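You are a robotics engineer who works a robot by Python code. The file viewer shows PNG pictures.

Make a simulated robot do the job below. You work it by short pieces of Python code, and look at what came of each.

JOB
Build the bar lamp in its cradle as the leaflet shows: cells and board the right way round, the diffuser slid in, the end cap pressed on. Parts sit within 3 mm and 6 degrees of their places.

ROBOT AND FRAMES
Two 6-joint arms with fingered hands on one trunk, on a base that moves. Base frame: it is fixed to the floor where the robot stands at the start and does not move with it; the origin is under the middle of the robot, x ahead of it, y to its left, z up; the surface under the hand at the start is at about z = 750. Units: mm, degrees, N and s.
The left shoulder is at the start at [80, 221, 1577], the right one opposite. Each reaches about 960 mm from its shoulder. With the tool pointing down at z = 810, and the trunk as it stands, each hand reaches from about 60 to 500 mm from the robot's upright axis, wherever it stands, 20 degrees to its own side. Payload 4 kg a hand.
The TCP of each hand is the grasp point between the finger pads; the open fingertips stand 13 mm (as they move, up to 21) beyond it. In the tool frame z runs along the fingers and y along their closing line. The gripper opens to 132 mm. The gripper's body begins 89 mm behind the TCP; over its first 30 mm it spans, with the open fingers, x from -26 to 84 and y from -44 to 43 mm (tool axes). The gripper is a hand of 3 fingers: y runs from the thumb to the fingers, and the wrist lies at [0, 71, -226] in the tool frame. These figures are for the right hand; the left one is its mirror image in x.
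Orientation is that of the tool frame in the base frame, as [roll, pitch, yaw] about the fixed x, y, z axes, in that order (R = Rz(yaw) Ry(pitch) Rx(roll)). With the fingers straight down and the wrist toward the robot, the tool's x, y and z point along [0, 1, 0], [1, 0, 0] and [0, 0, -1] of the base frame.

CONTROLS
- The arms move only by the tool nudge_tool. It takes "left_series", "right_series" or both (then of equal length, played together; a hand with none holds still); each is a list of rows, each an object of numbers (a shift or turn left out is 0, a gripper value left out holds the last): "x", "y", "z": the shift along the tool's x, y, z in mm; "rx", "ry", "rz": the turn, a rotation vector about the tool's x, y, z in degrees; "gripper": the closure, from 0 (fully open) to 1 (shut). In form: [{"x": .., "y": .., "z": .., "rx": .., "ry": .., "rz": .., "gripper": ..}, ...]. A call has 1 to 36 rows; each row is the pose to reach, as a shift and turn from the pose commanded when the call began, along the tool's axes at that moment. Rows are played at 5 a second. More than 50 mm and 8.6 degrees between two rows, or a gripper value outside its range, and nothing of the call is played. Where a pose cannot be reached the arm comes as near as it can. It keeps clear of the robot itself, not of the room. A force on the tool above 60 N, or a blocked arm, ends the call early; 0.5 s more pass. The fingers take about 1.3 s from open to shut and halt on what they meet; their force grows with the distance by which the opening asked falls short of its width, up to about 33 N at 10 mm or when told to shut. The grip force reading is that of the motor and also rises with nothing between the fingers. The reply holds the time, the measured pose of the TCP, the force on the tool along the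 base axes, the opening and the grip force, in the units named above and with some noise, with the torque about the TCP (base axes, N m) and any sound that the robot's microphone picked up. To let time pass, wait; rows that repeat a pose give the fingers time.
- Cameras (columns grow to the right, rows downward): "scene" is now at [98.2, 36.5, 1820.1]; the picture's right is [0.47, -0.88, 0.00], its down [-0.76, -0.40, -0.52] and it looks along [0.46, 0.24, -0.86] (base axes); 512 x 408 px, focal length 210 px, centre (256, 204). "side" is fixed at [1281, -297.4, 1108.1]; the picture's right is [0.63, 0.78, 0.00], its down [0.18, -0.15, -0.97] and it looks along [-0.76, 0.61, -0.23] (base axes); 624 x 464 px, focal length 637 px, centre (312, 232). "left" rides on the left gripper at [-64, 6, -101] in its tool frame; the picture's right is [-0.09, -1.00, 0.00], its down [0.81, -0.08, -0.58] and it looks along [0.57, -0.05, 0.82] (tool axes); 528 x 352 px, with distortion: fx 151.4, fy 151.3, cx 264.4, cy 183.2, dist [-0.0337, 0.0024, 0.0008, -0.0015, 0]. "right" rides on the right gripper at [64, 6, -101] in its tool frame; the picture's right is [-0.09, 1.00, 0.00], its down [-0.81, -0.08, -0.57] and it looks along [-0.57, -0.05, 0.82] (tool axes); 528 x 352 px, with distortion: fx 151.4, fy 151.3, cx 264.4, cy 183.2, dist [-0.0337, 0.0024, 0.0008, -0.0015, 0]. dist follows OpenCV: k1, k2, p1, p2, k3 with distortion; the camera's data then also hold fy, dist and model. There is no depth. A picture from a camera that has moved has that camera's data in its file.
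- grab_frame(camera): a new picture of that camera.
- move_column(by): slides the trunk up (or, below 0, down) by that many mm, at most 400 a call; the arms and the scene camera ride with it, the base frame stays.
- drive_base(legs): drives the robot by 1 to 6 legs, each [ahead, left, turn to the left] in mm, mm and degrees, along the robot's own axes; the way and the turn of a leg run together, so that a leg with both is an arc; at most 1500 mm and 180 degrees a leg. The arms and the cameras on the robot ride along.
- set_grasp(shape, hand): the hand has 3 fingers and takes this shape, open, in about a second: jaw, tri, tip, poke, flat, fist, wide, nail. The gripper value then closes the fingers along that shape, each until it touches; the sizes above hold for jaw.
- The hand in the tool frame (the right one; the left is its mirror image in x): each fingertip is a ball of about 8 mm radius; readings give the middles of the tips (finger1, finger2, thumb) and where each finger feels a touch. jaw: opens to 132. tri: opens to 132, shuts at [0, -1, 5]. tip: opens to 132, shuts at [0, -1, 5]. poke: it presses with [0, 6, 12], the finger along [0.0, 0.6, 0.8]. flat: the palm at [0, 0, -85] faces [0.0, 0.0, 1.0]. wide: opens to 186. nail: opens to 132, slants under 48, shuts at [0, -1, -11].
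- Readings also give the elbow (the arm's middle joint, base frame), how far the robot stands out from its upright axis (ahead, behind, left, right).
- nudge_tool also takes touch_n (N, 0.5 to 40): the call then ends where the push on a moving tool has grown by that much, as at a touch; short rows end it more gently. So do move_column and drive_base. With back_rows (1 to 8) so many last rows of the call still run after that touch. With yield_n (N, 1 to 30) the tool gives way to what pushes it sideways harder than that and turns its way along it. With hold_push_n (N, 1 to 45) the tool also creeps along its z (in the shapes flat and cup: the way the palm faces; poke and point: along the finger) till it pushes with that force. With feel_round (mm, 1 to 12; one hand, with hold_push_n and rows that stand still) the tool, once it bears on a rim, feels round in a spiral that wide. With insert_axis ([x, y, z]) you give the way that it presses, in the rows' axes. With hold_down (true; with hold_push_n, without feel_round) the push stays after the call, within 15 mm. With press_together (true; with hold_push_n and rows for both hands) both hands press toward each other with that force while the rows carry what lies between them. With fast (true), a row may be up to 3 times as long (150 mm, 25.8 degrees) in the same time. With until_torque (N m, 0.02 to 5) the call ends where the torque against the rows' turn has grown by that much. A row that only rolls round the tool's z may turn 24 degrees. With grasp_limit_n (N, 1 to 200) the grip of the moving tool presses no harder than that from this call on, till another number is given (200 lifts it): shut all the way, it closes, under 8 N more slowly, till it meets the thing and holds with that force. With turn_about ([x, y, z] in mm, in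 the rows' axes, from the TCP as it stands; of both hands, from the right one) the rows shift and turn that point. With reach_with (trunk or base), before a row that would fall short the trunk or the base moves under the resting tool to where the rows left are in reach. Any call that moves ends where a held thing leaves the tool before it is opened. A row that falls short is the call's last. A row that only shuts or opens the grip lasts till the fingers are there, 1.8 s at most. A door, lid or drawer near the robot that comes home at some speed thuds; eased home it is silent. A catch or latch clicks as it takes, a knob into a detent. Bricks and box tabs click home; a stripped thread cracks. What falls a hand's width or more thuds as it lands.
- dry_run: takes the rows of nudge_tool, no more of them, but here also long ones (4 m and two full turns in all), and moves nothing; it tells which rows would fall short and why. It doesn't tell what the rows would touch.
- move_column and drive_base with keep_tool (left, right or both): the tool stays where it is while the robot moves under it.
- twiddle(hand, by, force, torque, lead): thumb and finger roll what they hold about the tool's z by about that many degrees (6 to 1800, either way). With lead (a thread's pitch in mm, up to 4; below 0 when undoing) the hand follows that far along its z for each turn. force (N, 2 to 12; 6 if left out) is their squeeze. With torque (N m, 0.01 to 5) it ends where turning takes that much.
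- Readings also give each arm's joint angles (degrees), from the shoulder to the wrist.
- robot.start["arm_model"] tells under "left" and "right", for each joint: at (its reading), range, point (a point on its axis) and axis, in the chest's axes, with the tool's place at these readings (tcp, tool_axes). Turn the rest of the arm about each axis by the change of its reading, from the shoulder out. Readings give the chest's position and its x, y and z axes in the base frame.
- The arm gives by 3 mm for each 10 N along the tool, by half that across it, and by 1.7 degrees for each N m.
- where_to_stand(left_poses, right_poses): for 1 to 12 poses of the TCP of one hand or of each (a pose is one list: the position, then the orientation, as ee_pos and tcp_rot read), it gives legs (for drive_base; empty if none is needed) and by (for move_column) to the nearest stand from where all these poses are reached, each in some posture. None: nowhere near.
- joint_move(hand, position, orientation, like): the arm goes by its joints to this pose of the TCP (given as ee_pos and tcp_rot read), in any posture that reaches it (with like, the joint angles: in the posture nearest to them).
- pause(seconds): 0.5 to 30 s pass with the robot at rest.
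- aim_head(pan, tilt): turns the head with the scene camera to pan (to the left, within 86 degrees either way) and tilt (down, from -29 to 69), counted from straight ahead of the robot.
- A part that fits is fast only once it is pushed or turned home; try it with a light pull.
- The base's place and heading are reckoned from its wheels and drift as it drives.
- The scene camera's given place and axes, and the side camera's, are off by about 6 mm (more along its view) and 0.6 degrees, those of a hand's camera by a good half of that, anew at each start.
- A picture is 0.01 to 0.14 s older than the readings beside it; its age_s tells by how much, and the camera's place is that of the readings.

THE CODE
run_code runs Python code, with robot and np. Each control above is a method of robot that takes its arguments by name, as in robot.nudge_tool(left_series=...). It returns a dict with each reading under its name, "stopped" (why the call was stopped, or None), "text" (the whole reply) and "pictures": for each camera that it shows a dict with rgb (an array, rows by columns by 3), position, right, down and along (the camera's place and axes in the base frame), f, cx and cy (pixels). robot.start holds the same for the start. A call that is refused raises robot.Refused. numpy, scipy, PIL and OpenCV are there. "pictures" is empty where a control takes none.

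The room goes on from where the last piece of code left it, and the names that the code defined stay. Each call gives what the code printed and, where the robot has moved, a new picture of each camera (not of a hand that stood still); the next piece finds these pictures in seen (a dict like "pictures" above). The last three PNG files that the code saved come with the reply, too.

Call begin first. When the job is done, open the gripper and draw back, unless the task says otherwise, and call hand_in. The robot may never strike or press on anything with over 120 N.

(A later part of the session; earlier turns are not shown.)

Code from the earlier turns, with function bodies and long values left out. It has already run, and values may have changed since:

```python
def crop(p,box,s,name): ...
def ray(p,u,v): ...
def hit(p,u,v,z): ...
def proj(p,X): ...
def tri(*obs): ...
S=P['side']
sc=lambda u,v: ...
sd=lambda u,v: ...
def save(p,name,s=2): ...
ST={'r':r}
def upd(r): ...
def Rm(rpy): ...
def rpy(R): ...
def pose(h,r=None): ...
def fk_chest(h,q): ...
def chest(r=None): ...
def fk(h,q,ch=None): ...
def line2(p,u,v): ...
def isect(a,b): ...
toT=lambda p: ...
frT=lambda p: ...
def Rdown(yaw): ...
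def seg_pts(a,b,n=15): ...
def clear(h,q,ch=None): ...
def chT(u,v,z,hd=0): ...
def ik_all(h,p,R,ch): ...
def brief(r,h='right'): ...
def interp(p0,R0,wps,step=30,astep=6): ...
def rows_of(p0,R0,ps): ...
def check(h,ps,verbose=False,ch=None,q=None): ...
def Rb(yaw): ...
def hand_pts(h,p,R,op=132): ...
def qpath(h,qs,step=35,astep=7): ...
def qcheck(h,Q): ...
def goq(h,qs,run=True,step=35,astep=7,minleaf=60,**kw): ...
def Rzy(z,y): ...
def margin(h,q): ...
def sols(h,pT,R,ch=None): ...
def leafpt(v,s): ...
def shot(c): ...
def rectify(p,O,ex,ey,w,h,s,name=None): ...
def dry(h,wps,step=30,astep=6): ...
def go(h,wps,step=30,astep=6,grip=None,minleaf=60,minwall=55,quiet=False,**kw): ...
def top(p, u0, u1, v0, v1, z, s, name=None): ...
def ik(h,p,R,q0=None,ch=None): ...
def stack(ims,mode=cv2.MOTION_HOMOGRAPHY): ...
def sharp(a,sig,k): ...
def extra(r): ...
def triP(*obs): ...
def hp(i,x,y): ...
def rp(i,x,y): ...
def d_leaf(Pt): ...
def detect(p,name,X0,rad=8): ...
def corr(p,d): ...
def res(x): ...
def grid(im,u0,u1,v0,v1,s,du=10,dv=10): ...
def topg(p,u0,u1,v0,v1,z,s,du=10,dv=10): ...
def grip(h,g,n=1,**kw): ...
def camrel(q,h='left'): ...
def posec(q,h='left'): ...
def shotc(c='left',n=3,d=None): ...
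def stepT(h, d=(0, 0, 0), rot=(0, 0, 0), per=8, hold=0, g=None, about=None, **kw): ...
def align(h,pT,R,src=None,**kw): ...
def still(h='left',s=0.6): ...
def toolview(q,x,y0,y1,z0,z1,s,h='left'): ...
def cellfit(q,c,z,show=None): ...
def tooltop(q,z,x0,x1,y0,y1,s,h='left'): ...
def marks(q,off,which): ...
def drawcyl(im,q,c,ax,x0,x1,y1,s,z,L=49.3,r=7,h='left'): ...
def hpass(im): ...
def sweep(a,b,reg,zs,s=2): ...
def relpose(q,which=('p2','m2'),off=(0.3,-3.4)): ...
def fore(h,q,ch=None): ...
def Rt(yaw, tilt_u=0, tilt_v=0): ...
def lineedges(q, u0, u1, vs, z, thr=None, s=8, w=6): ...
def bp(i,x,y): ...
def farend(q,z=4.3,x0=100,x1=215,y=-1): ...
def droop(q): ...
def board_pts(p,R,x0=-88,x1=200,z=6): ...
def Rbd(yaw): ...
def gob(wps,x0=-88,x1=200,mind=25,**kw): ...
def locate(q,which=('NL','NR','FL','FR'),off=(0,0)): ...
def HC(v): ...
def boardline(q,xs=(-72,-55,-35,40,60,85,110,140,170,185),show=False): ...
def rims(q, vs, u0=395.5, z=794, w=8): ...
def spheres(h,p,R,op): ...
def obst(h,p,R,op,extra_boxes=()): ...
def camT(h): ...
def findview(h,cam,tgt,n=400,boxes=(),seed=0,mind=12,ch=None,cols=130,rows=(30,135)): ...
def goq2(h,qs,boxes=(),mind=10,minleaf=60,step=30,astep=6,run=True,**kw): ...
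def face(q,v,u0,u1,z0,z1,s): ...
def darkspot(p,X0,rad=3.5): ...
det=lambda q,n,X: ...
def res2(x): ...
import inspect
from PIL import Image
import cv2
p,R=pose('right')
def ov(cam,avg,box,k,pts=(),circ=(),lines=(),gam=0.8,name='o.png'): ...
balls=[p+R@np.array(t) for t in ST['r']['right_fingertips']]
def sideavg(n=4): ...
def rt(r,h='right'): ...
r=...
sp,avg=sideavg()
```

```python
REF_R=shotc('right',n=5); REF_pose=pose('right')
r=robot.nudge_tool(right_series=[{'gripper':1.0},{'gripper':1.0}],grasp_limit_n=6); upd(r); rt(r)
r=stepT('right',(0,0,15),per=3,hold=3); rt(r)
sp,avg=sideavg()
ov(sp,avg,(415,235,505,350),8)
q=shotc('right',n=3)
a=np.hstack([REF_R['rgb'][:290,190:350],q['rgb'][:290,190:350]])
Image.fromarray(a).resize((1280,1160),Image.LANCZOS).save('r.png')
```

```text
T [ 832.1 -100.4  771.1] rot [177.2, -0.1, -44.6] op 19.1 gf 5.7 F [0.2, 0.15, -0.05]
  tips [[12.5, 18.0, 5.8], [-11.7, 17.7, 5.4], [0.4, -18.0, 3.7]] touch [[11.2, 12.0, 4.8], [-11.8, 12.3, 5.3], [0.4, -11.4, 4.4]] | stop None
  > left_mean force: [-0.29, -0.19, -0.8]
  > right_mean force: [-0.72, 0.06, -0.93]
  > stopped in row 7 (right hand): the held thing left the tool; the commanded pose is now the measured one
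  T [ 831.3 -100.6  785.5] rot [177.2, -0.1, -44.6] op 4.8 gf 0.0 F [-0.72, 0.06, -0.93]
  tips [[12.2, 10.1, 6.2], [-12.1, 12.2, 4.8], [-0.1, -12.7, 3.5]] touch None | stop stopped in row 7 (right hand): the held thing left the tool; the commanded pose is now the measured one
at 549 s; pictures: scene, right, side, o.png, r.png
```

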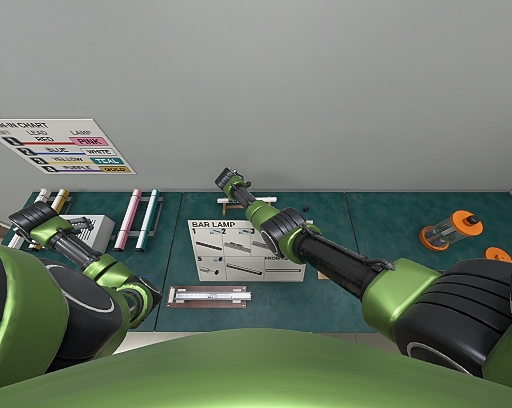

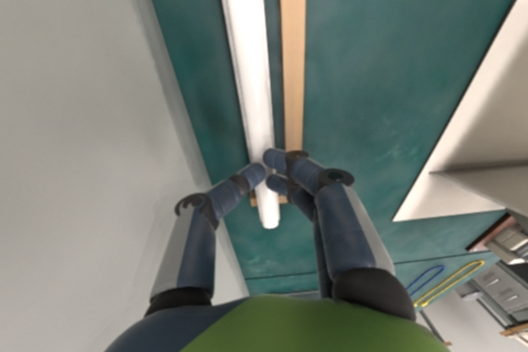

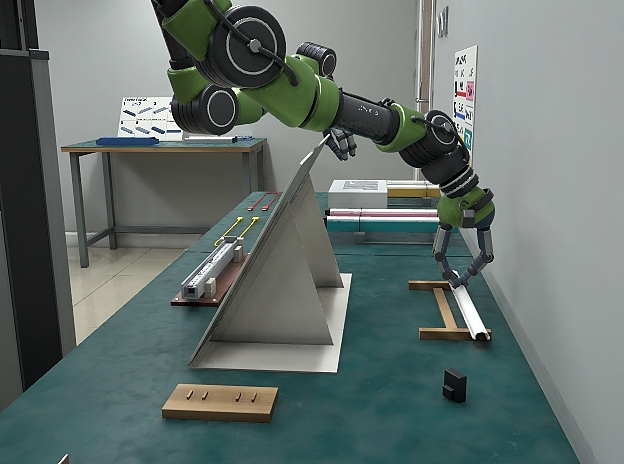

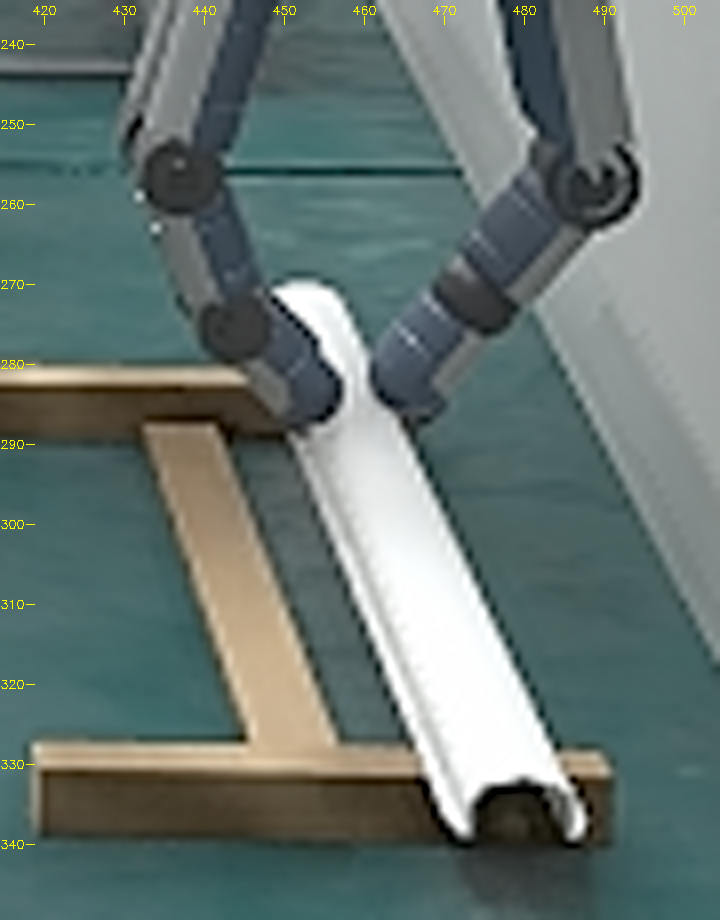

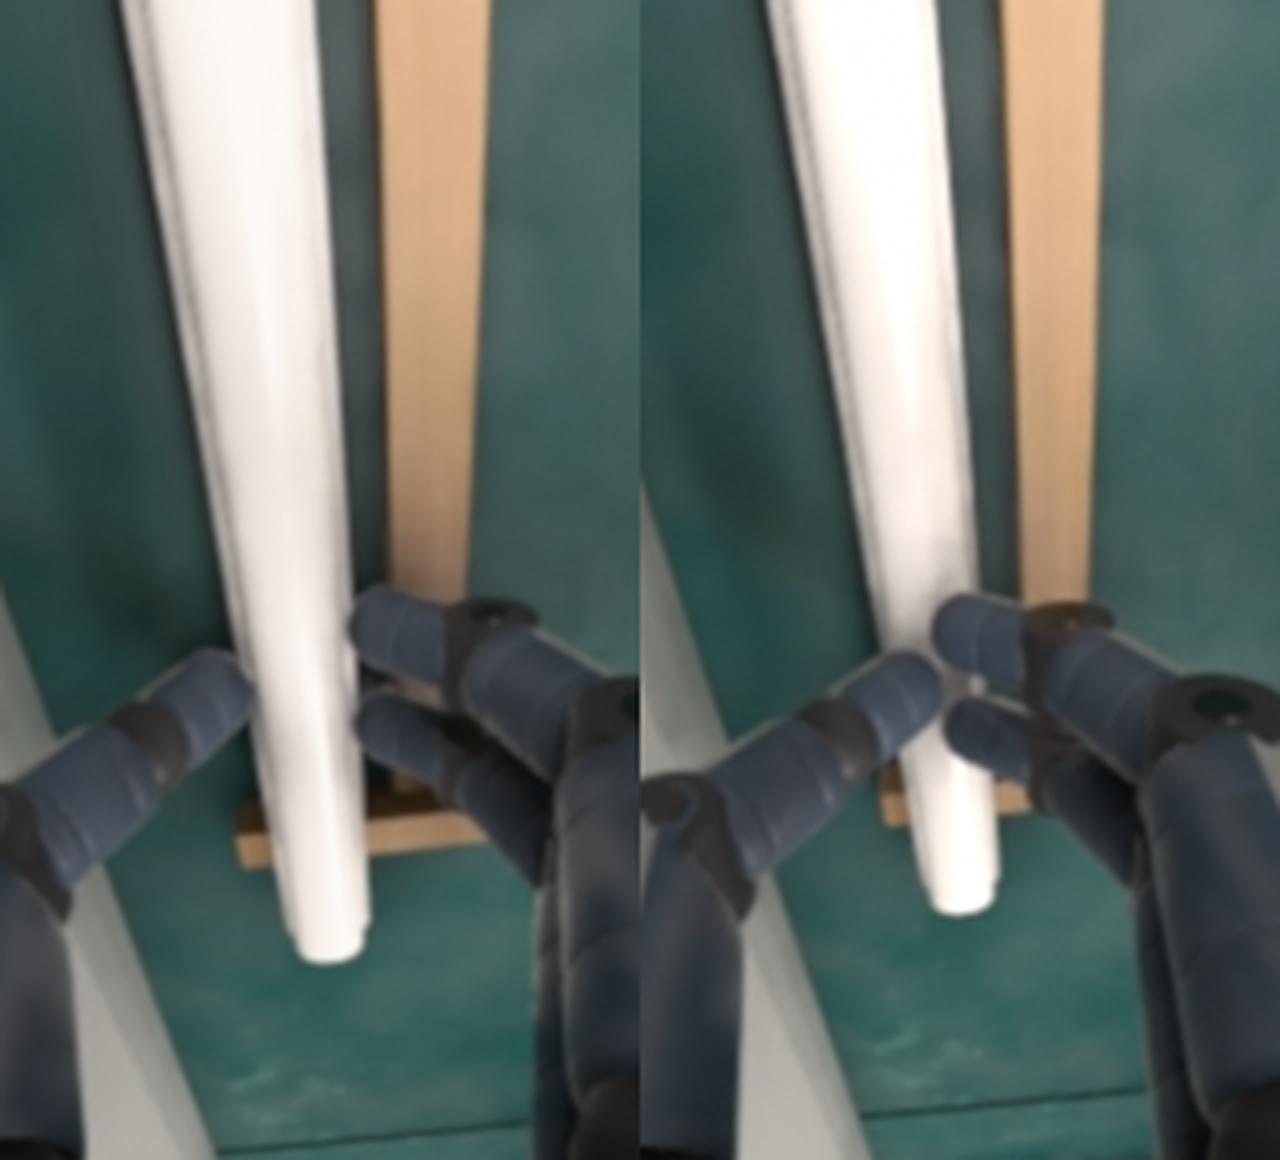

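```python
r=robot.nudge_tool(right_series=[{'gripper':0.8}]); upd(r)
r=robot.move_column(by=70); upd(r); rt(r)
print(fore('right',r['right_joint angles']), r['chest position'])
p,R=pose('right'); pT=toT(p)
q0=r['right_joint angles']
for du in (-30,-40,-50):
    res=ik('right',frT(pT+np.array([du,0,0])),R,q0,None)
    print(du,res, fore('right',res[0] if isinstance(res,tuple) else res))
```

```text
T [ 833.3 -101.   854.7] rot [177.3, -0.1, -44.5] op 26.3 gf 0.1 F [0.1, 0.4, 0.2]
  tips [[12.6, 21.0, 4.8], [-12.1, 20.2, 5.4], [-0.6, -22.6, 4.6]] touch None | stop None
(135, 134) [296.2, 5.4, 1485.9]
-30 (array([ -36.12,   32.84,    0.  ,   45.12,  -27.44,  -49.55, -132.05]), np.float64(4.632626834160025e-12)) (113, 122)
-40 (array([ -36.72,   30.79,    0.  ,   48.61,  -27.21,  -51.1 , -132.23]), np.float64(4.508569569426015e-13)) (106, 117)
-50 (array([ -37.35,   28.89,    0.  ,   51.77,  -27.08,  -52.5 , -132.27]), np.float64(5.170804694470572e-13)) (101, 111)
at 551 s; pictures: scene, right, left, side
```

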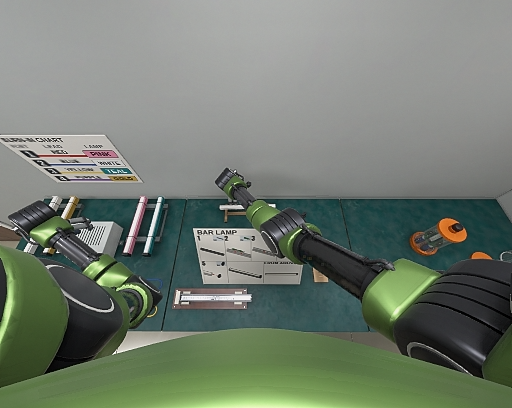

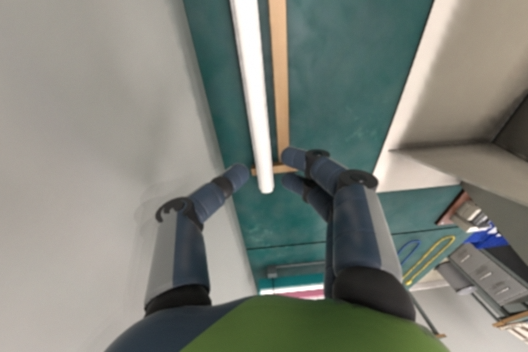

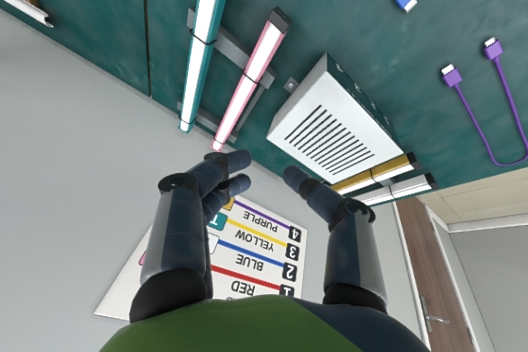

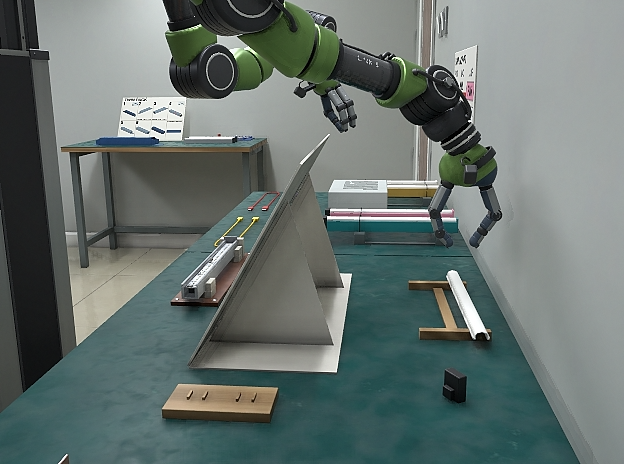

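```python
r=stepT('right',(-55,0,0),per=15,hold=1); rt(r)
r=robot.set_grasp(shape='nail',hand='right'); upd(r); rt(r)
crops=[];hc=[]
for g in (0.6,0.72,0.8,0.87):
    r=robot.nudge_tool(right_series=[{'gripper':g},{'gripper':g}]); upd(r); rt(r)
    sp,avg=sideavg(3)
    crops.append(cv2.resize(avg[190:260,385:475].astype(np.float32),None,fx=7,fy=7,interpolation=cv2.INTER_CUBIC))
    hc.append(cv2.resize(shot('right')['rgb'][120:260,180:360],None,fx=3.5,fy=3.5,interpolation=cv2.INTER_CUBIC))
a=np.vstack([np.hstack(crops[:2]),np.hstack(crops[2:])])
Image.fromarray((np.clip(a/255,0,1)**0.7*255).astype(np.uint8)).save('s.png')
a=np.vstack([np.hstack(hc[:2]),np.hstack(hc[2:])])
Image.fromarray((np.clip(a/255,0,1)**0.7*255).astype(np.uint8)).save('r.png')
```

```text
T [ 777.3 -100.3  856.1] rot [177.4, -0.1, -44.5] op 26.3 gf 0.1 F [-0.8, 0.4, -0.9]
  tips [[12.6, 21.0, 4.8], [-12.1, 20.2, 5.4], [-0.6, -22.6, 4.6]] touch None | stop None
  T [ 777.2 -100.5  856.2] rot [177.2, -0.1, -44.4] op 130.3 gf 0.0 F [-0.6, -0.1, 1.2]
  tips [[13.3, 71.7, 6.0], [-12.2, 73.0, 6.2], [-0.6, -73.2, 5.2]] touch None | stop None
  T [ 778.1 -100.8  854.5] rot [177.2, -0.1, -44.4] op 52.9 gf 0.1 F [0.01, -0.2, -0.17]
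  tips [[12.2, 34.4, -7.3], [-11.3, 33.0, -7.4], [0.0, -34.3, -9.0]] touch None | stop None
  T [ 778.1 -100.7  854.7] rot [177.2, -0.1, -44.4] op 36.4 gf 0.1 F [0.1, 0.0, 0.1]
  tips [[12.1, 25.3, -9.9], [-12.2, 26.7, -10.9], [0.1, -27.3, -12.0]] touch None | stop None
  T [ 778.2 -100.6  854.7] rot [177.2, -0.1, -44.4] op 26.7 gf 0.1 F [0.41, 0.1, 0.17]
  tips [[11.7, 20.8, -11.5], [-11.9, 20.8, -11.8], [0.0, -21.7, -12.3]] touch None | stop None
  T [ 778.2 -100.6  854.7] rot [177.4, -0.2, -44.4] op 16.7 gf 0.0 F [0.04, 0.09, -0.25]
  tips [[11.4, 16.6, -10.4], [-12.3, 17.5, -9.8], [-0.5, -17.9, -10.8]] touch None | stop None
at 560 s; pictures: scene, right, side, s.png, r.png
```

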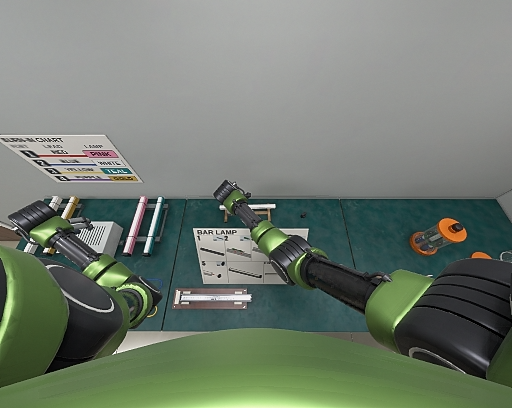

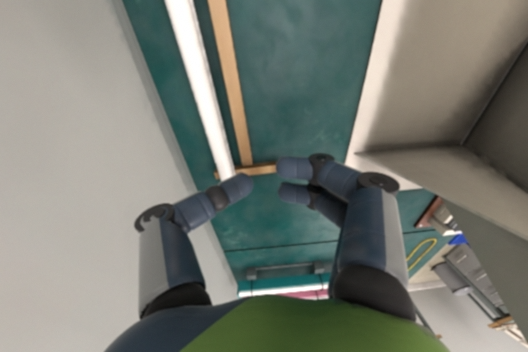

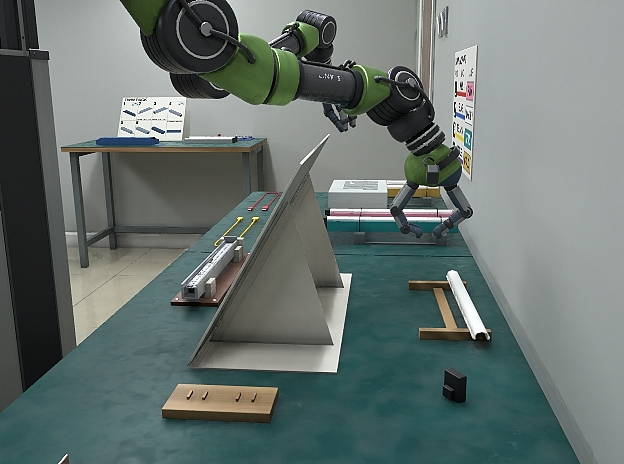

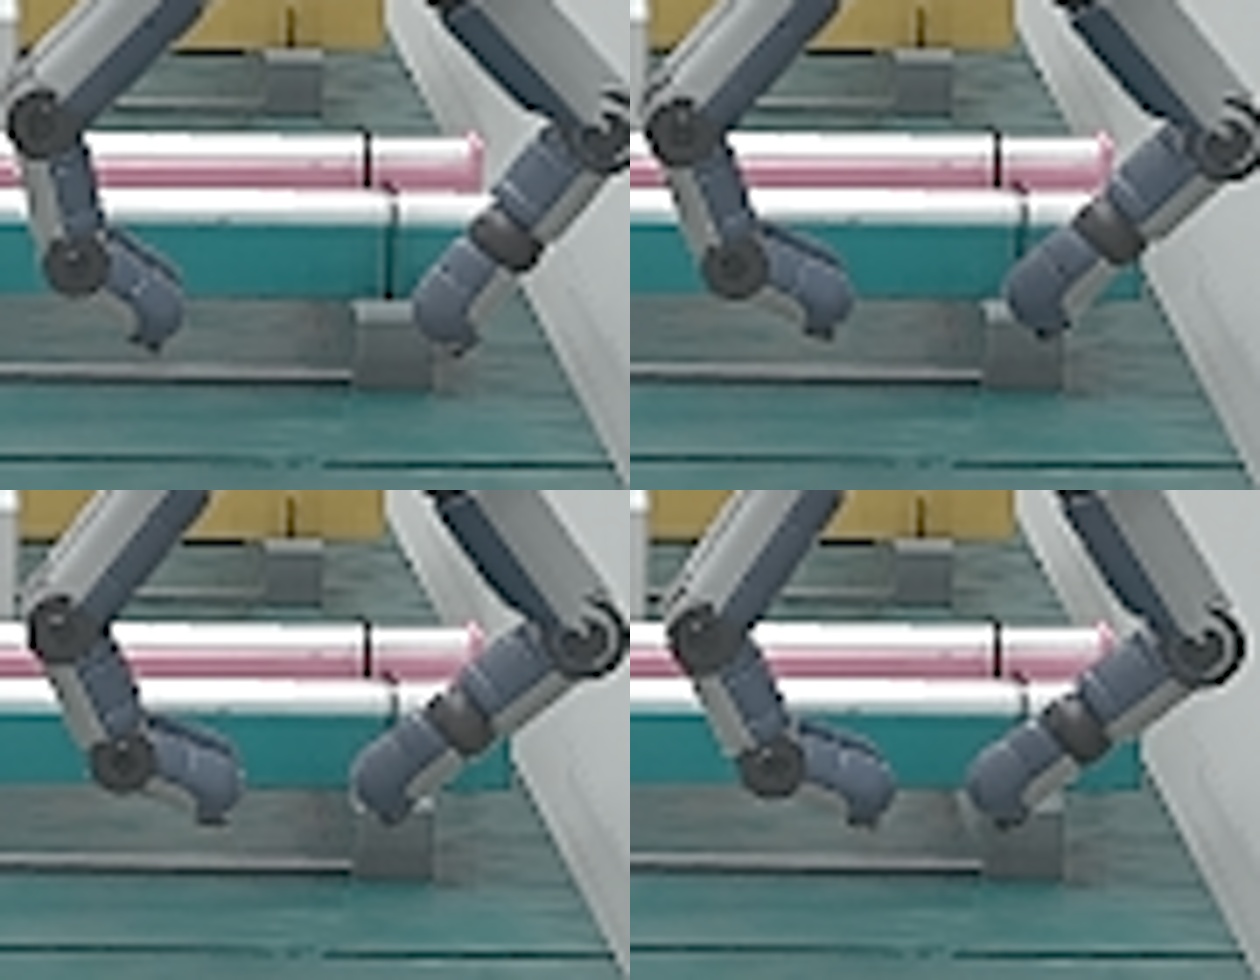

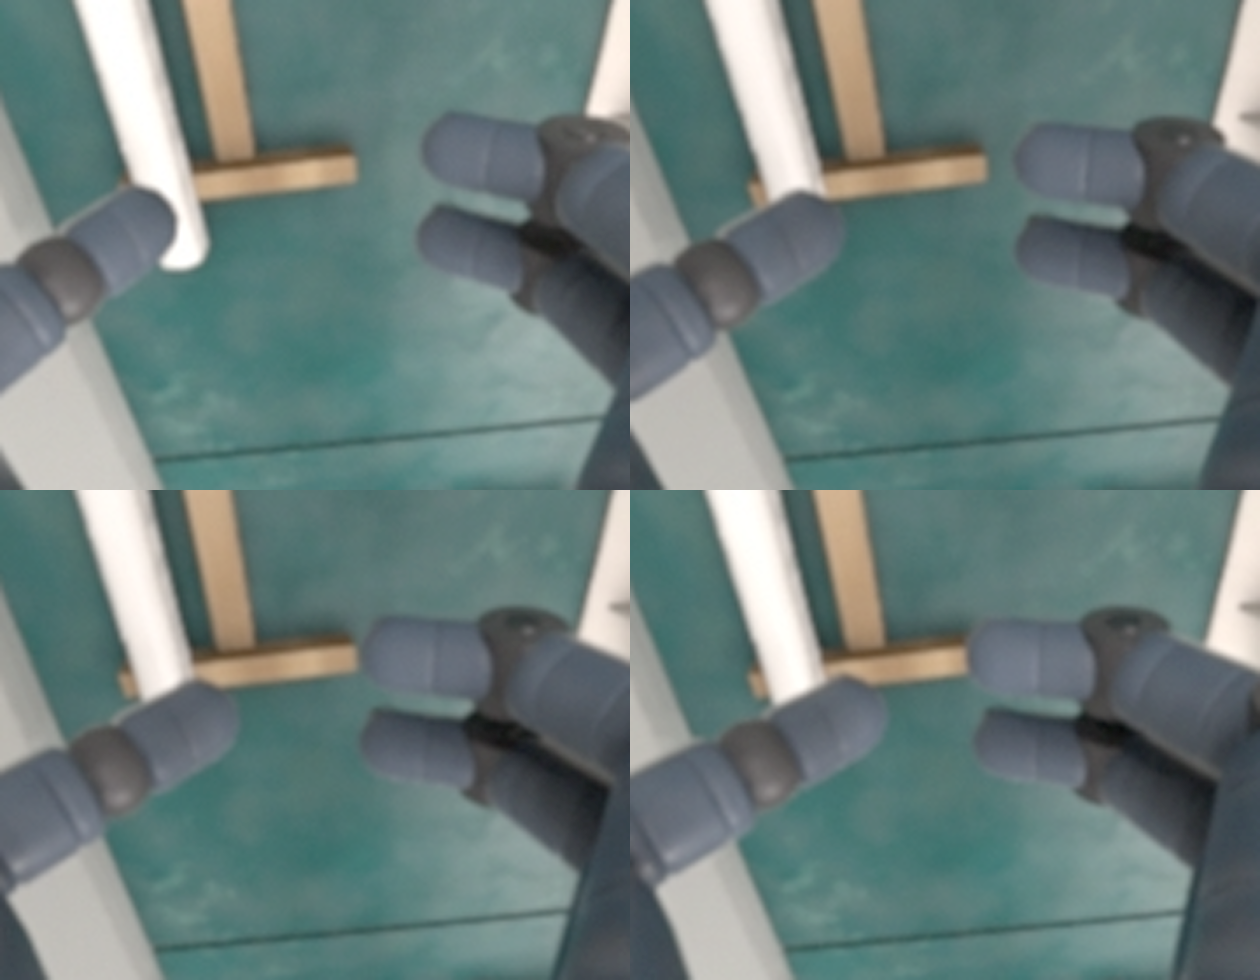

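```python
q=shotc('right',n=4)
a=topg(q,740,930,-330,20,750,3)
a=np.array(a) if not isinstance(a,np.ndarray) else a
print(a.shape)
Image.fromarray(a).save('t.png')
b=topg(q,800,870,-330,0,765,4)
Image.fromarray(np.array(b)).save('t2.png')
```

```text
(570, 1050, 3)
at 561 s; pictures: scene, side, t.png, t2.png
```

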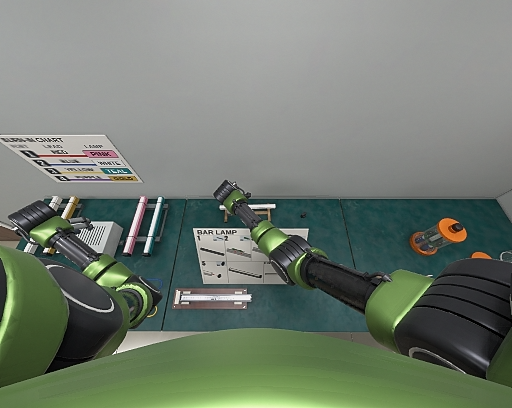

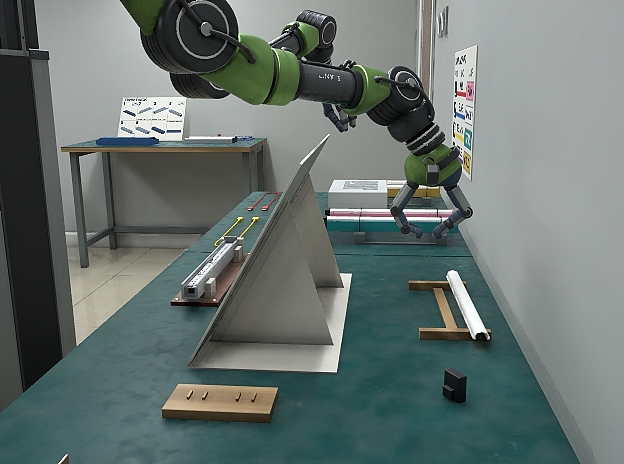

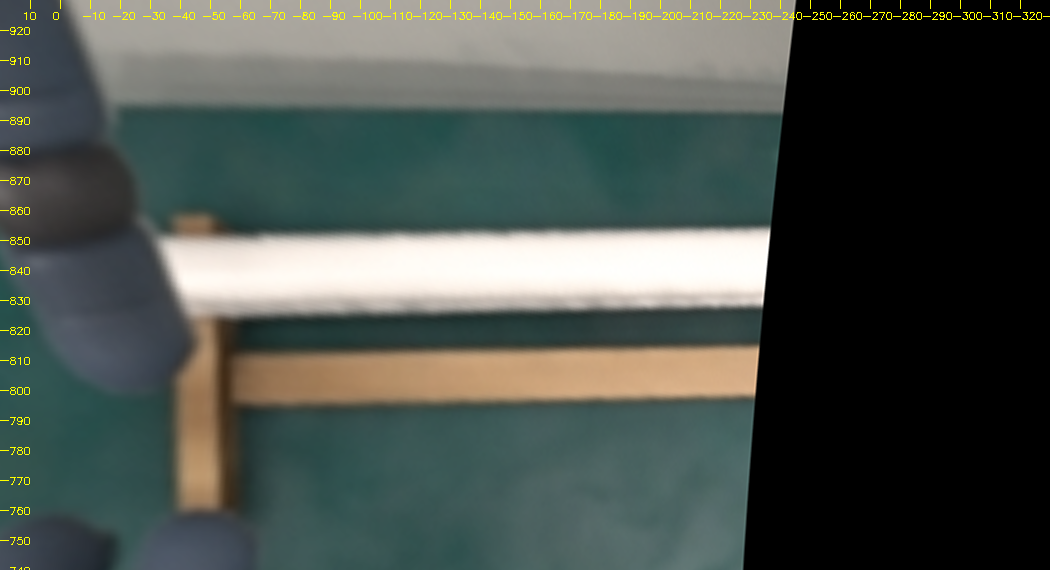

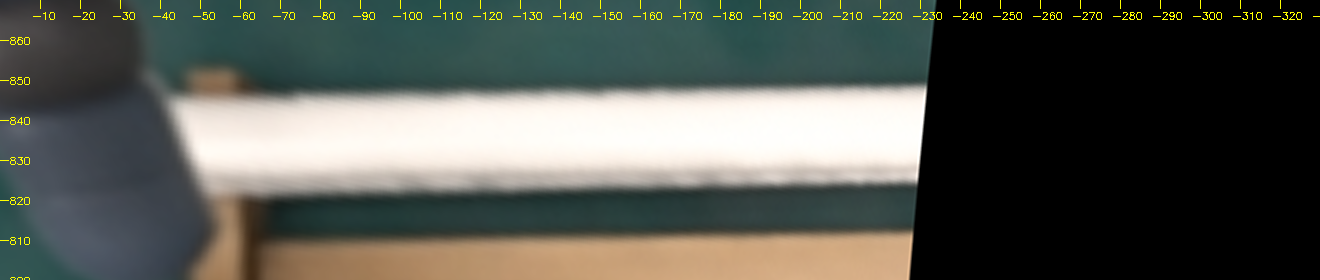

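```python
sc=shot('scene'); sp,avg=sideavg(2)
a=cv2.resize(sc['rgb'][125:205,80:160],None,fx=8,fy=8,interpolation=cv2.INTER_CUBIC)
b=cv2.resize(avg[35:195,430:510].astype(np.uint8),None,fx=4,fy=4,interpolation=cv2.INTER_CUBIC)
Image.fromarray(np.hstack([a,b])).save('a.png')
ch0=chest(); print(ch0)
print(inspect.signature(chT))
q0=ST['r']['right_joint angles']
for v in (-100,-120,-140,-160):
  for z in (1390,1400,1410,1420,1430,1440):
    try:
        ch=chT(212,-210,z)
    except Exception as e:
        print(e); break
    qq,e=ik('right',frT([834,v,759.5]),Rt(181,1.0),q0,ch)
    if e<1: print(v,z,np.round(qq),fore('right',qq,ch))
```

```text
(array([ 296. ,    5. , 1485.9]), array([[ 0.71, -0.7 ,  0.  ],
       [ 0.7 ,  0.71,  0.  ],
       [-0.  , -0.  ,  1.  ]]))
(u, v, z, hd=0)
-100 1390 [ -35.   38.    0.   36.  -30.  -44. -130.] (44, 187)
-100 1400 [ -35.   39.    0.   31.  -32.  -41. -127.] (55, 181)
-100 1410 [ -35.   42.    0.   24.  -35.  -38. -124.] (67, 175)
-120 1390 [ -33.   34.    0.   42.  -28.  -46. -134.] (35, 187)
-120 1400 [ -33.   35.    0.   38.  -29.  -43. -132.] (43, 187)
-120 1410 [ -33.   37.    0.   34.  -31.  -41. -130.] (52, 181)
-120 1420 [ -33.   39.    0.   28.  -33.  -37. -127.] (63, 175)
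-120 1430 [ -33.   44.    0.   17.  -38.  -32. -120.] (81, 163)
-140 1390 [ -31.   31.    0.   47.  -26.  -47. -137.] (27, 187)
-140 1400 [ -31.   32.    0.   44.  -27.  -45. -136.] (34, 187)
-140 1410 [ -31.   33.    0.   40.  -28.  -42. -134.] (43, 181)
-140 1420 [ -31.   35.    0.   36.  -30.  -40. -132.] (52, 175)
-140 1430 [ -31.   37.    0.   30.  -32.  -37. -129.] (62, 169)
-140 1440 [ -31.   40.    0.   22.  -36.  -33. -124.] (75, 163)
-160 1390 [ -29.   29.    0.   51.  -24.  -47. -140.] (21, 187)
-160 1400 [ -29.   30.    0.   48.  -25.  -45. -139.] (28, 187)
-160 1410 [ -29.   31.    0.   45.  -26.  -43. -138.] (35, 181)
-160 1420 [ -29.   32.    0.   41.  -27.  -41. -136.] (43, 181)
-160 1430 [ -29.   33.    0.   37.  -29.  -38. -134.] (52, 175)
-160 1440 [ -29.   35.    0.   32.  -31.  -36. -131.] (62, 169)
at 561 s; pictures: a.png
```

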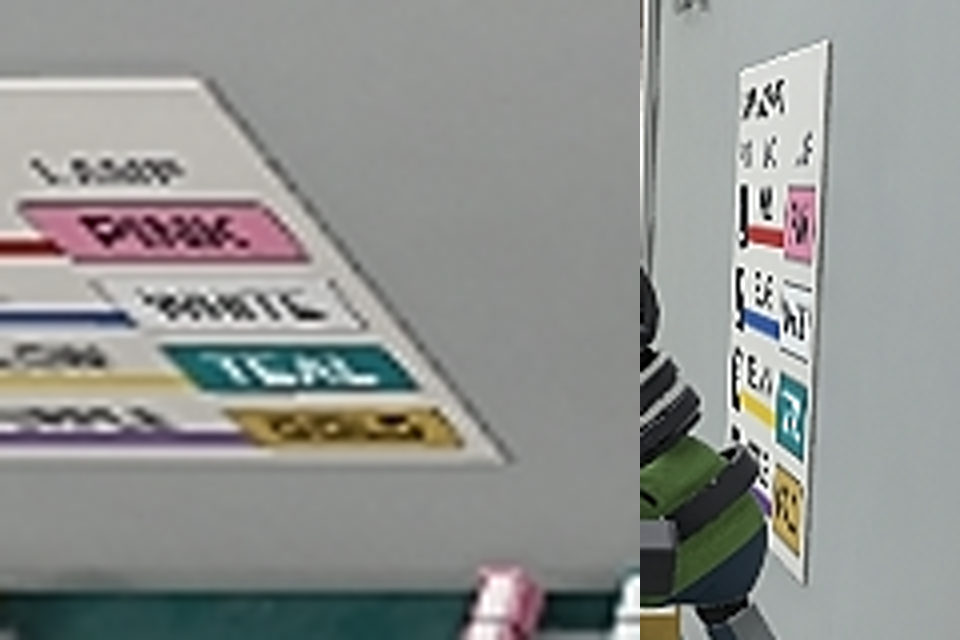

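```python
def px(x,y,x0,y0,k): return (x0+(x+0.5)/k-0.5, y0+(y+0.5)/k-0.5)
for (a,b) in [((203,77),(829-640,40)),((510,463),(806-640,583))]:
    u1=px(*a,80,125,8); u2=px(*b,430,35,4)
    res=tri((sc,*u1),(sp,*u2)); print(res, toT(res[0]) if isinstance(res,tuple) else toT(res))
# table back edge in side picture
g=avg[:,:,0]
for row in (240,260,280,300,340,400,450):
    seg=g[row,450:600]; d=np.diff(cv2.GaussianBlur(seg.reshape(1,-1),(3,1),0).ravel())
    # last strong rising edge
    idx=[i for i in range(1,len(d)-1) if d[i]>12 and d[i]>=d[i-1] and d[i]>=d[i+1]]
    x=450+idx[-1]+0.5
    print(row,x,np.round(toT(hit(sp,x,row,750)),1))
```

```text
(array([ 399.77,  874.54, 1188.35]), [11.1, 11.1]) [ 901.08  335.72 1188.35]
(array([402.52, 876.48, 892.34]), [8.5, 8.5]) [904.39 335.14 892.34]
240 464.5 [889.8 331.2 750. ]
260 474.5 [889.6 163.6 750. ]
280 484.5 [889.4  29.5 750. ]
300 495.5 [890.9 -80.2 750. ]
340 515.5 [ 890.4 -249.2  750. ]
400 547.5 [ 892.2 -423.5  750. ]
450 573.5 [ 892.6 -525.6  750. ]
at 561 s; pictures: none, as the robot has not moved
```

```python
for v,z in ((-150,1440),(-150,1445),(-150,1450)):
    ch=chT(212,-210,z); qq,e=ik('right',frT([834.5,v,759.5]),Rt(181,0.3),ST['r']['right_joint angles'],ch); print(z,np.round(qq),e,fore('right',qq,ch))
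r=robot.nudge_tool(right_series=[{'gripper':0.75}]); upd(r); rt(r)
r=go('right',[(frT([825,-150,830]),Rt(181,0.3))],step=15,minleaf=60,minwall=40); rt(r)
r=go('right',[(frT([834.5,-150,815]),Rt(181,0.3))],step=5,minleaf=60,minwall=40,touch_n=3); rt(r)
print(fore('right',r['right_joint angles']), r['chest position'])
q=shotc('right',n=4)
b=topg(q,800,870,-330,0,765,4)
Image.fromarray(np.array(b)).save('t2.png')
```

```text
1440 [ -31.   36.    0.   29.  -34.  -34. -128.] 5.758716080196635e-13 (64, 169)
1445 [ -31.   38.    0.   25.  -36.  -32. -125.] 4.6054682947382165e-12 (71, 163)
1450 [ -31.   41.    0.   19.  -39.  -30. -121.] 2.9582858586690824e-13 (80, 157)
  T [ 778.2 -100.6  854.7] rot [177.4, -0.1, -44.4] op 32.9 gf 0.0 F [-0.07, -0.09, -0.02]
  tips [[12.7, 24.6, -10.7], [-12.0, 24.5, -10.5], [0.5, -26.6, -12.4]] touch None | stop None
{'err': 0.0, 'leaf': 97, 'wall': 110, 'dq': 3, 'q': [-31.0, 31.0, 0.0, 43.0, -28.0, -42.0, -135.0], 'hleaf': 132, 'hu': 872}
right T [ 825.97 -150.83  828.6 ] rpyT [179.6   0.1 -89.1] F [-0.07 -0.21  0.6 ] op 33.2 gf 0.0 q [-31.1, 30.1, 0.0, 45.3, -27.5, -42.9, -135.2] stop None
  T [ 826.  -150.8  828.6] rot [179.6, 0.1, -44.1] op 33.2 gf 0.0 F [0.1, -0.2, 0.6]
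  tips [[12.7, 24.6, -10.7], [-12.0, 24.5, -10.5], [0.5, -26.6, -12.4]] touch None | stop None
{'err': 0.0, 'leaf': 99, 'wall': 100, 'dq': 5, 'q': [-31.0, 36.0, 0.0, 32.0, -32.0, -36.0, -130.0], 'hleaf': 163, 'hu': 882}
right T [ 833.04 -149.98  816.5 ] rpyT [179.7   0.1 -89.1] F [ 0.21  0.07 -0.4 ] op 33.2 gf 0.0 q [-30.6, 33.9, 0.0, 36.2, -30.3, -38.2, -131.9] stop None
  > right_touch: [-, -, [-0.7, -74.1, -51.7]]
  T [ 833.  -150.   816.5] rot [179.7, 0.1, -44.1] op 33.2 gf 0.0 F [0.1, 0.2, -0.4]
  tips [[12.7, 24.6, -10.7], [-12.0, 24.5, -10.5], [0.5, -26.6, -12.4]] touch [None, None, [-0.7, -74.1, -51.7]] | stop None
(100, 140) [296.3, 5.0, 1485.9]
at 565 s; pictures: scene, right, side, t2.png
```

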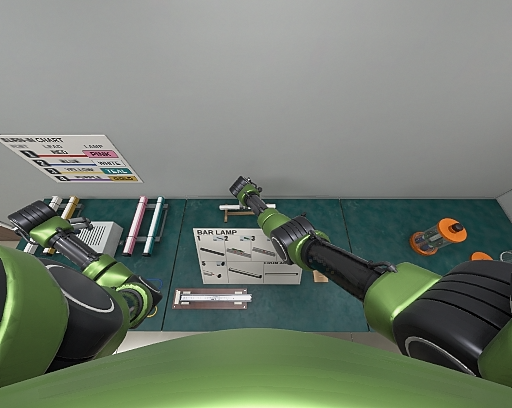

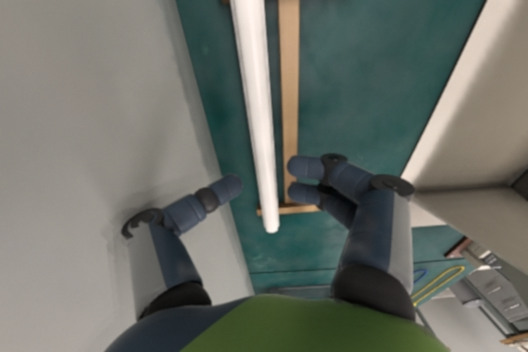

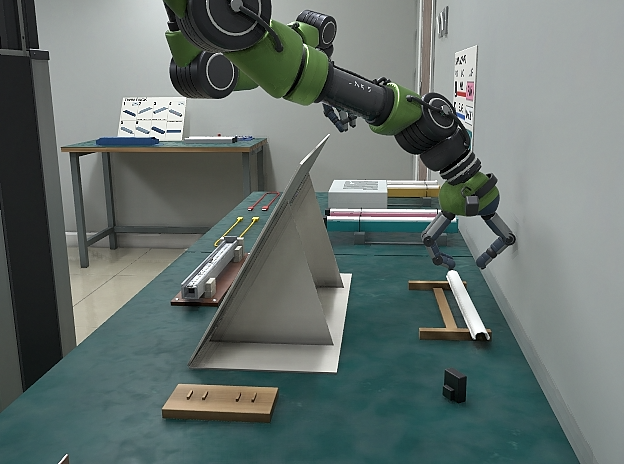

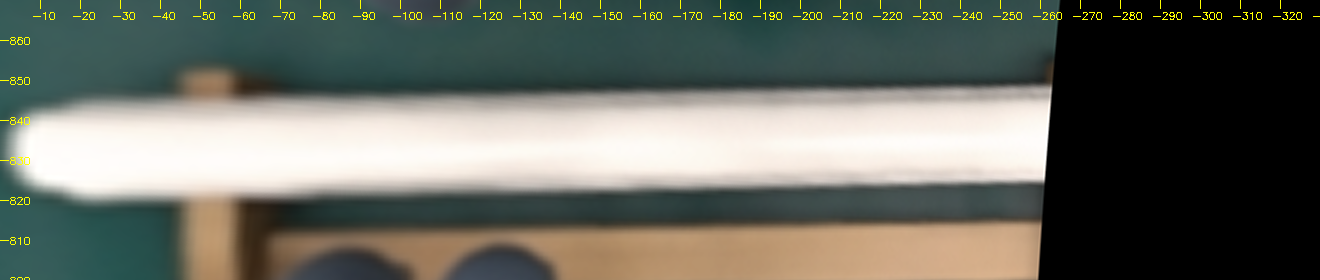

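```python
r=stepT('right',(-1.0,0,0),per=2,hold=1,g=0.785); rt(r)
r=robot.move_column(by=-40,touch_n=4); upd(r); rt(r)
print(fore('right',r['right_joint angles']), r['chest position'])
q=shotc('right',n=4)
b=topg(q,800,870,-330,0,765,4)
Image.fromarray(np.array(b)).save('t2.png')
sp,avg=sideavg()
ov(sp,avg,(415,255,525,350),9)
```

```text
T [ 832.  -149.9  816.1] rot [179.7, 0.1, -44.1] op 27.8 gf 0.2 F [1.1, -0.1, 0.8]
  tips [[11.7, 23.2, -10.7], [-11.5, 22.0, -9.7], [-0.2, -23.5, -12.1]] touch None | stop None
  T [ 833.6 -149.   777.9] rot [179.7, 0.1, -44.1] op 27.7 gf 0.0 F [0.6, -0.5, 0.1]
  tips [[11.7, 23.2, -10.7], [-11.5, 22.0, -9.7], [-0.2, -23.5, -12.1]] touch None | stop None
(68, 157) [294.4, 5.3, 1449.0]
at 570 s; pictures: scene, right, left, side, t2.png, o.png
```

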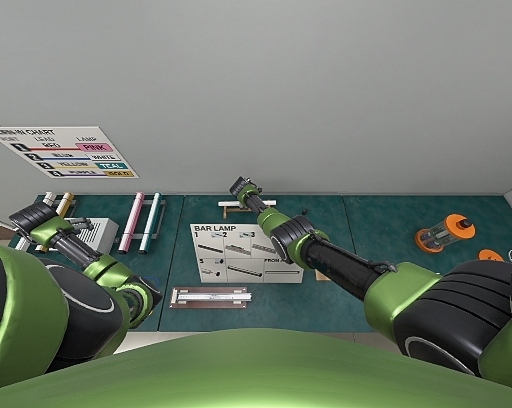

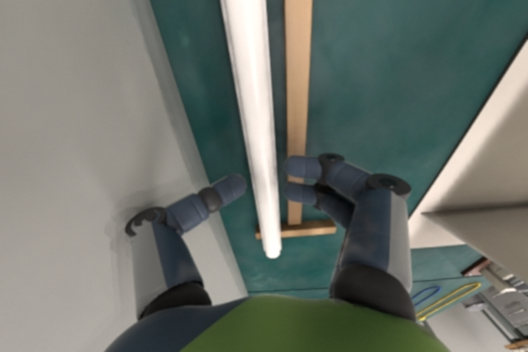

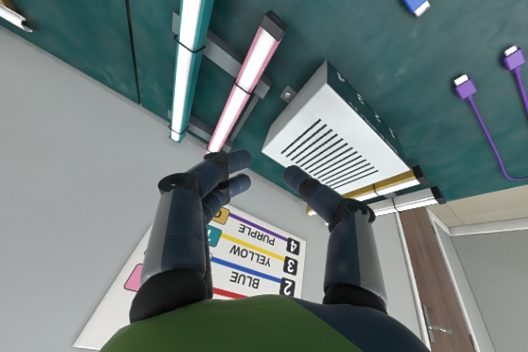

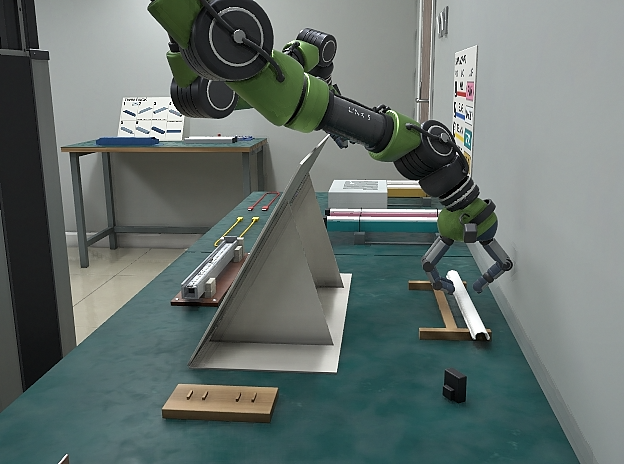

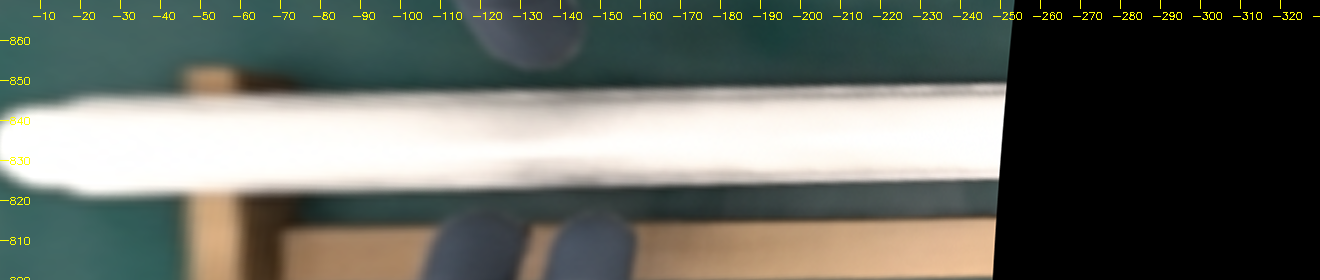

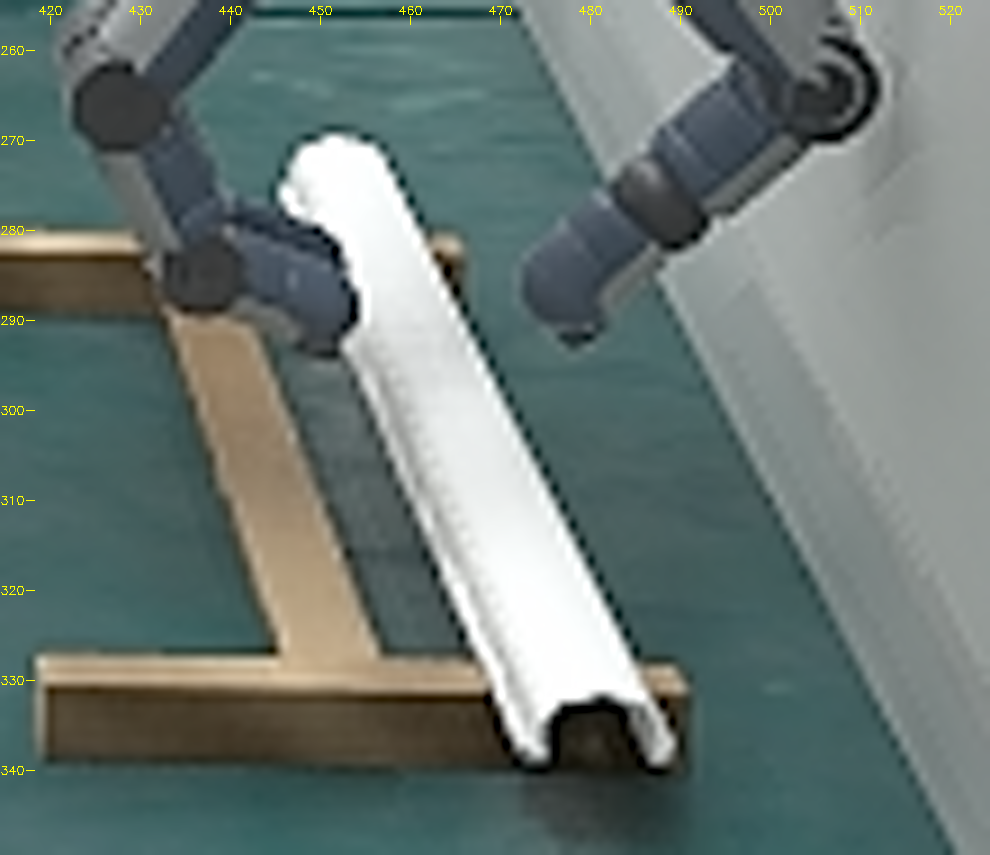

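```python
r=stepT('right',(0.3,0,-18.3),per=2.5,hold=2,touch_n=2.5); rt(r)
print(fore('right',r['right_joint angles']), r['chest position'],r['right_joint angles'])
sp,avg=sideavg()
ov(sp,avg,(415,255,525,350),9)
```

```text
> left_mean force: [-0.04, -0.13, 0.04]
  > right_mean force: [0.01, 0.0, -0.05]
  T [ 834.2 -149.1  759.7] rot [179.7, 0.1, -44.1] op 27.7 gf 0.0 F [0.01, 0.0, -0.05]
  tips [[11.7, 23.2, -10.7], [-11.5, 22.0, -9.7], [-0.2, -23.5, -12.1]] touch None | stop None
(72, 157) [296.5, 4.0, 1447.6] [-30.6, 38.9, 0.0, 23.3, -36.5, -31.5, -124.2]
at 573 s; pictures: scene, right, side, o.png
```

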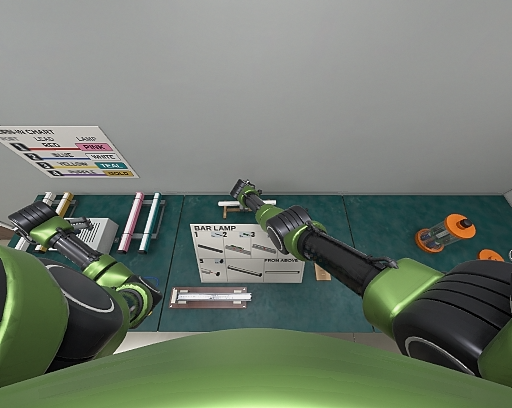

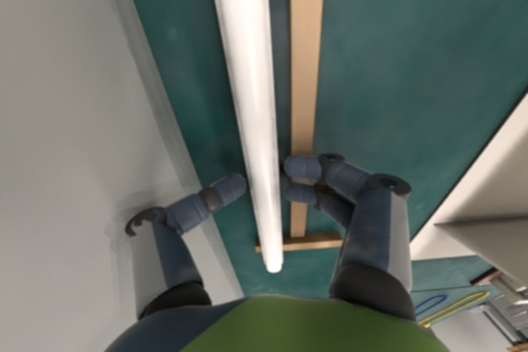

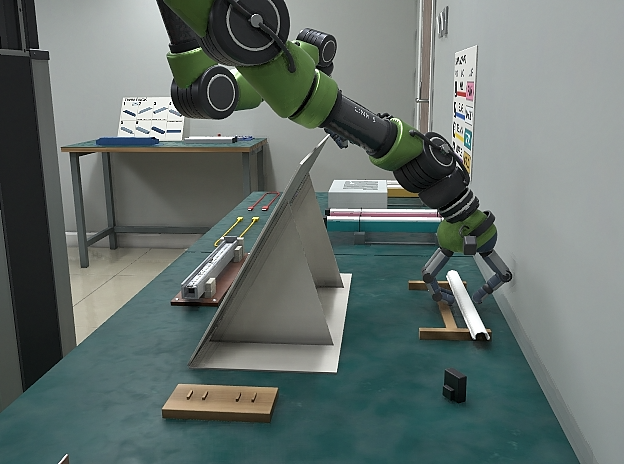

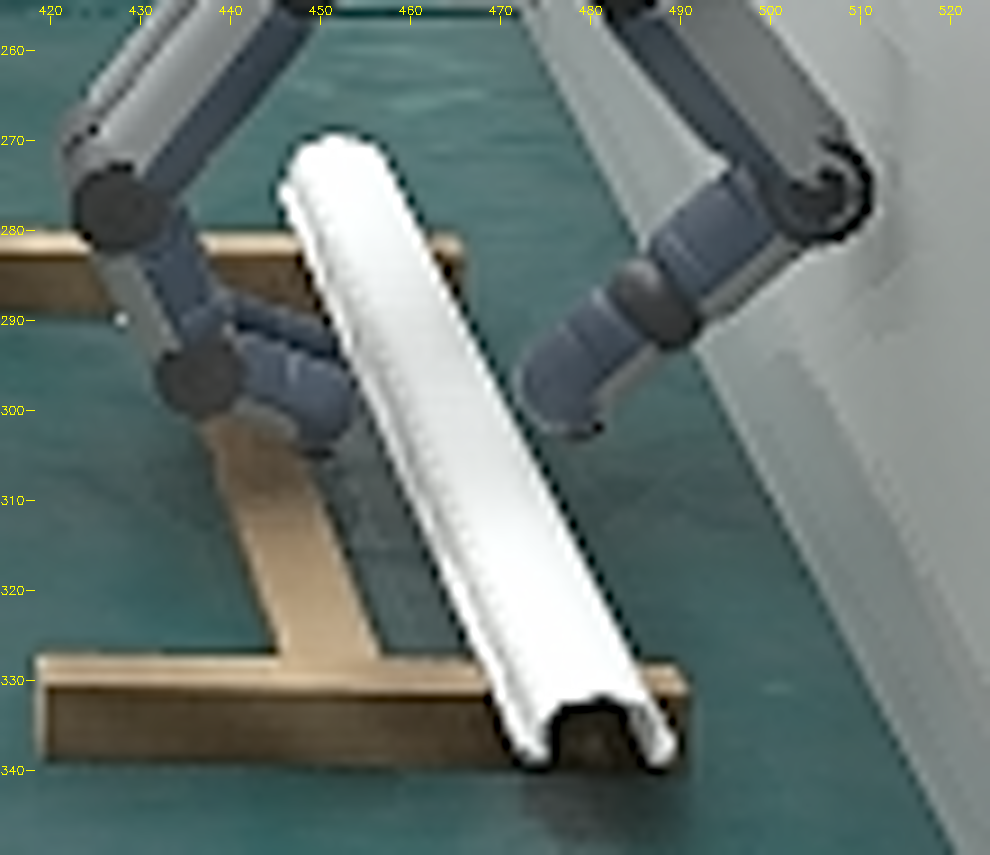

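```python
r=robot.nudge_tool(right_series=[{'gripper':1.0}],grasp_limit_n=5); upd(r); rt(r)
for i in range(2):
    r=robot.pause(seconds=0.6); upd(r); rt(r)
sp,avg=sideavg()
ov(sp,avg,(415,255,525,350),9)
```

```text
T [ 833.3 -149.1  758.3] rot [179.7, 0.1, -44.1] op 16.8 gf 5.2 F [-0.01, -0.1, 0.7]
  tips [[11.9, 16.5, -10.5], [-12.6, 15.2, -11.5], [-0.2, -18.1, -11.9]] touch [[10.9, 9.3, -5.7], [-11.6, 10.2, -6.6], [-0.2, -12.8, -7.8]] | stop None
  T [ 833.5 -148.9  758.8] rot [179.7, 0.1, -44.1] op 16.2 gf 5.2 F [-0.17, -0.12, 3.17]
  tips [[11.9, 16.5, -10.5], [-11.9, 14.6, -10.8], [0.0, -16.6, -12.9]] touch [[11.1, 11.4, -4.7], [-12.0, 10.6, -7.1], [0.0, -10.5, -8.2]] | stop None
  T [ 833.5 -148.9  758.8] rot [179.7, 0.1, -44.1] op 16.2 gf 4.1 F [0.02, -0.49, 2.81]
  tips [[11.9, 16.5, -10.5], [-11.9, 14.6, -10.8], [0.0, -16.6, -12.9]] touch [[11.7, 10.6, -5.2], [-11.9, 10.8, -6.2], [0.3, -11.7, -8.2]] | stop None
at 575 s; pictures: scene, right, side, o.png
```

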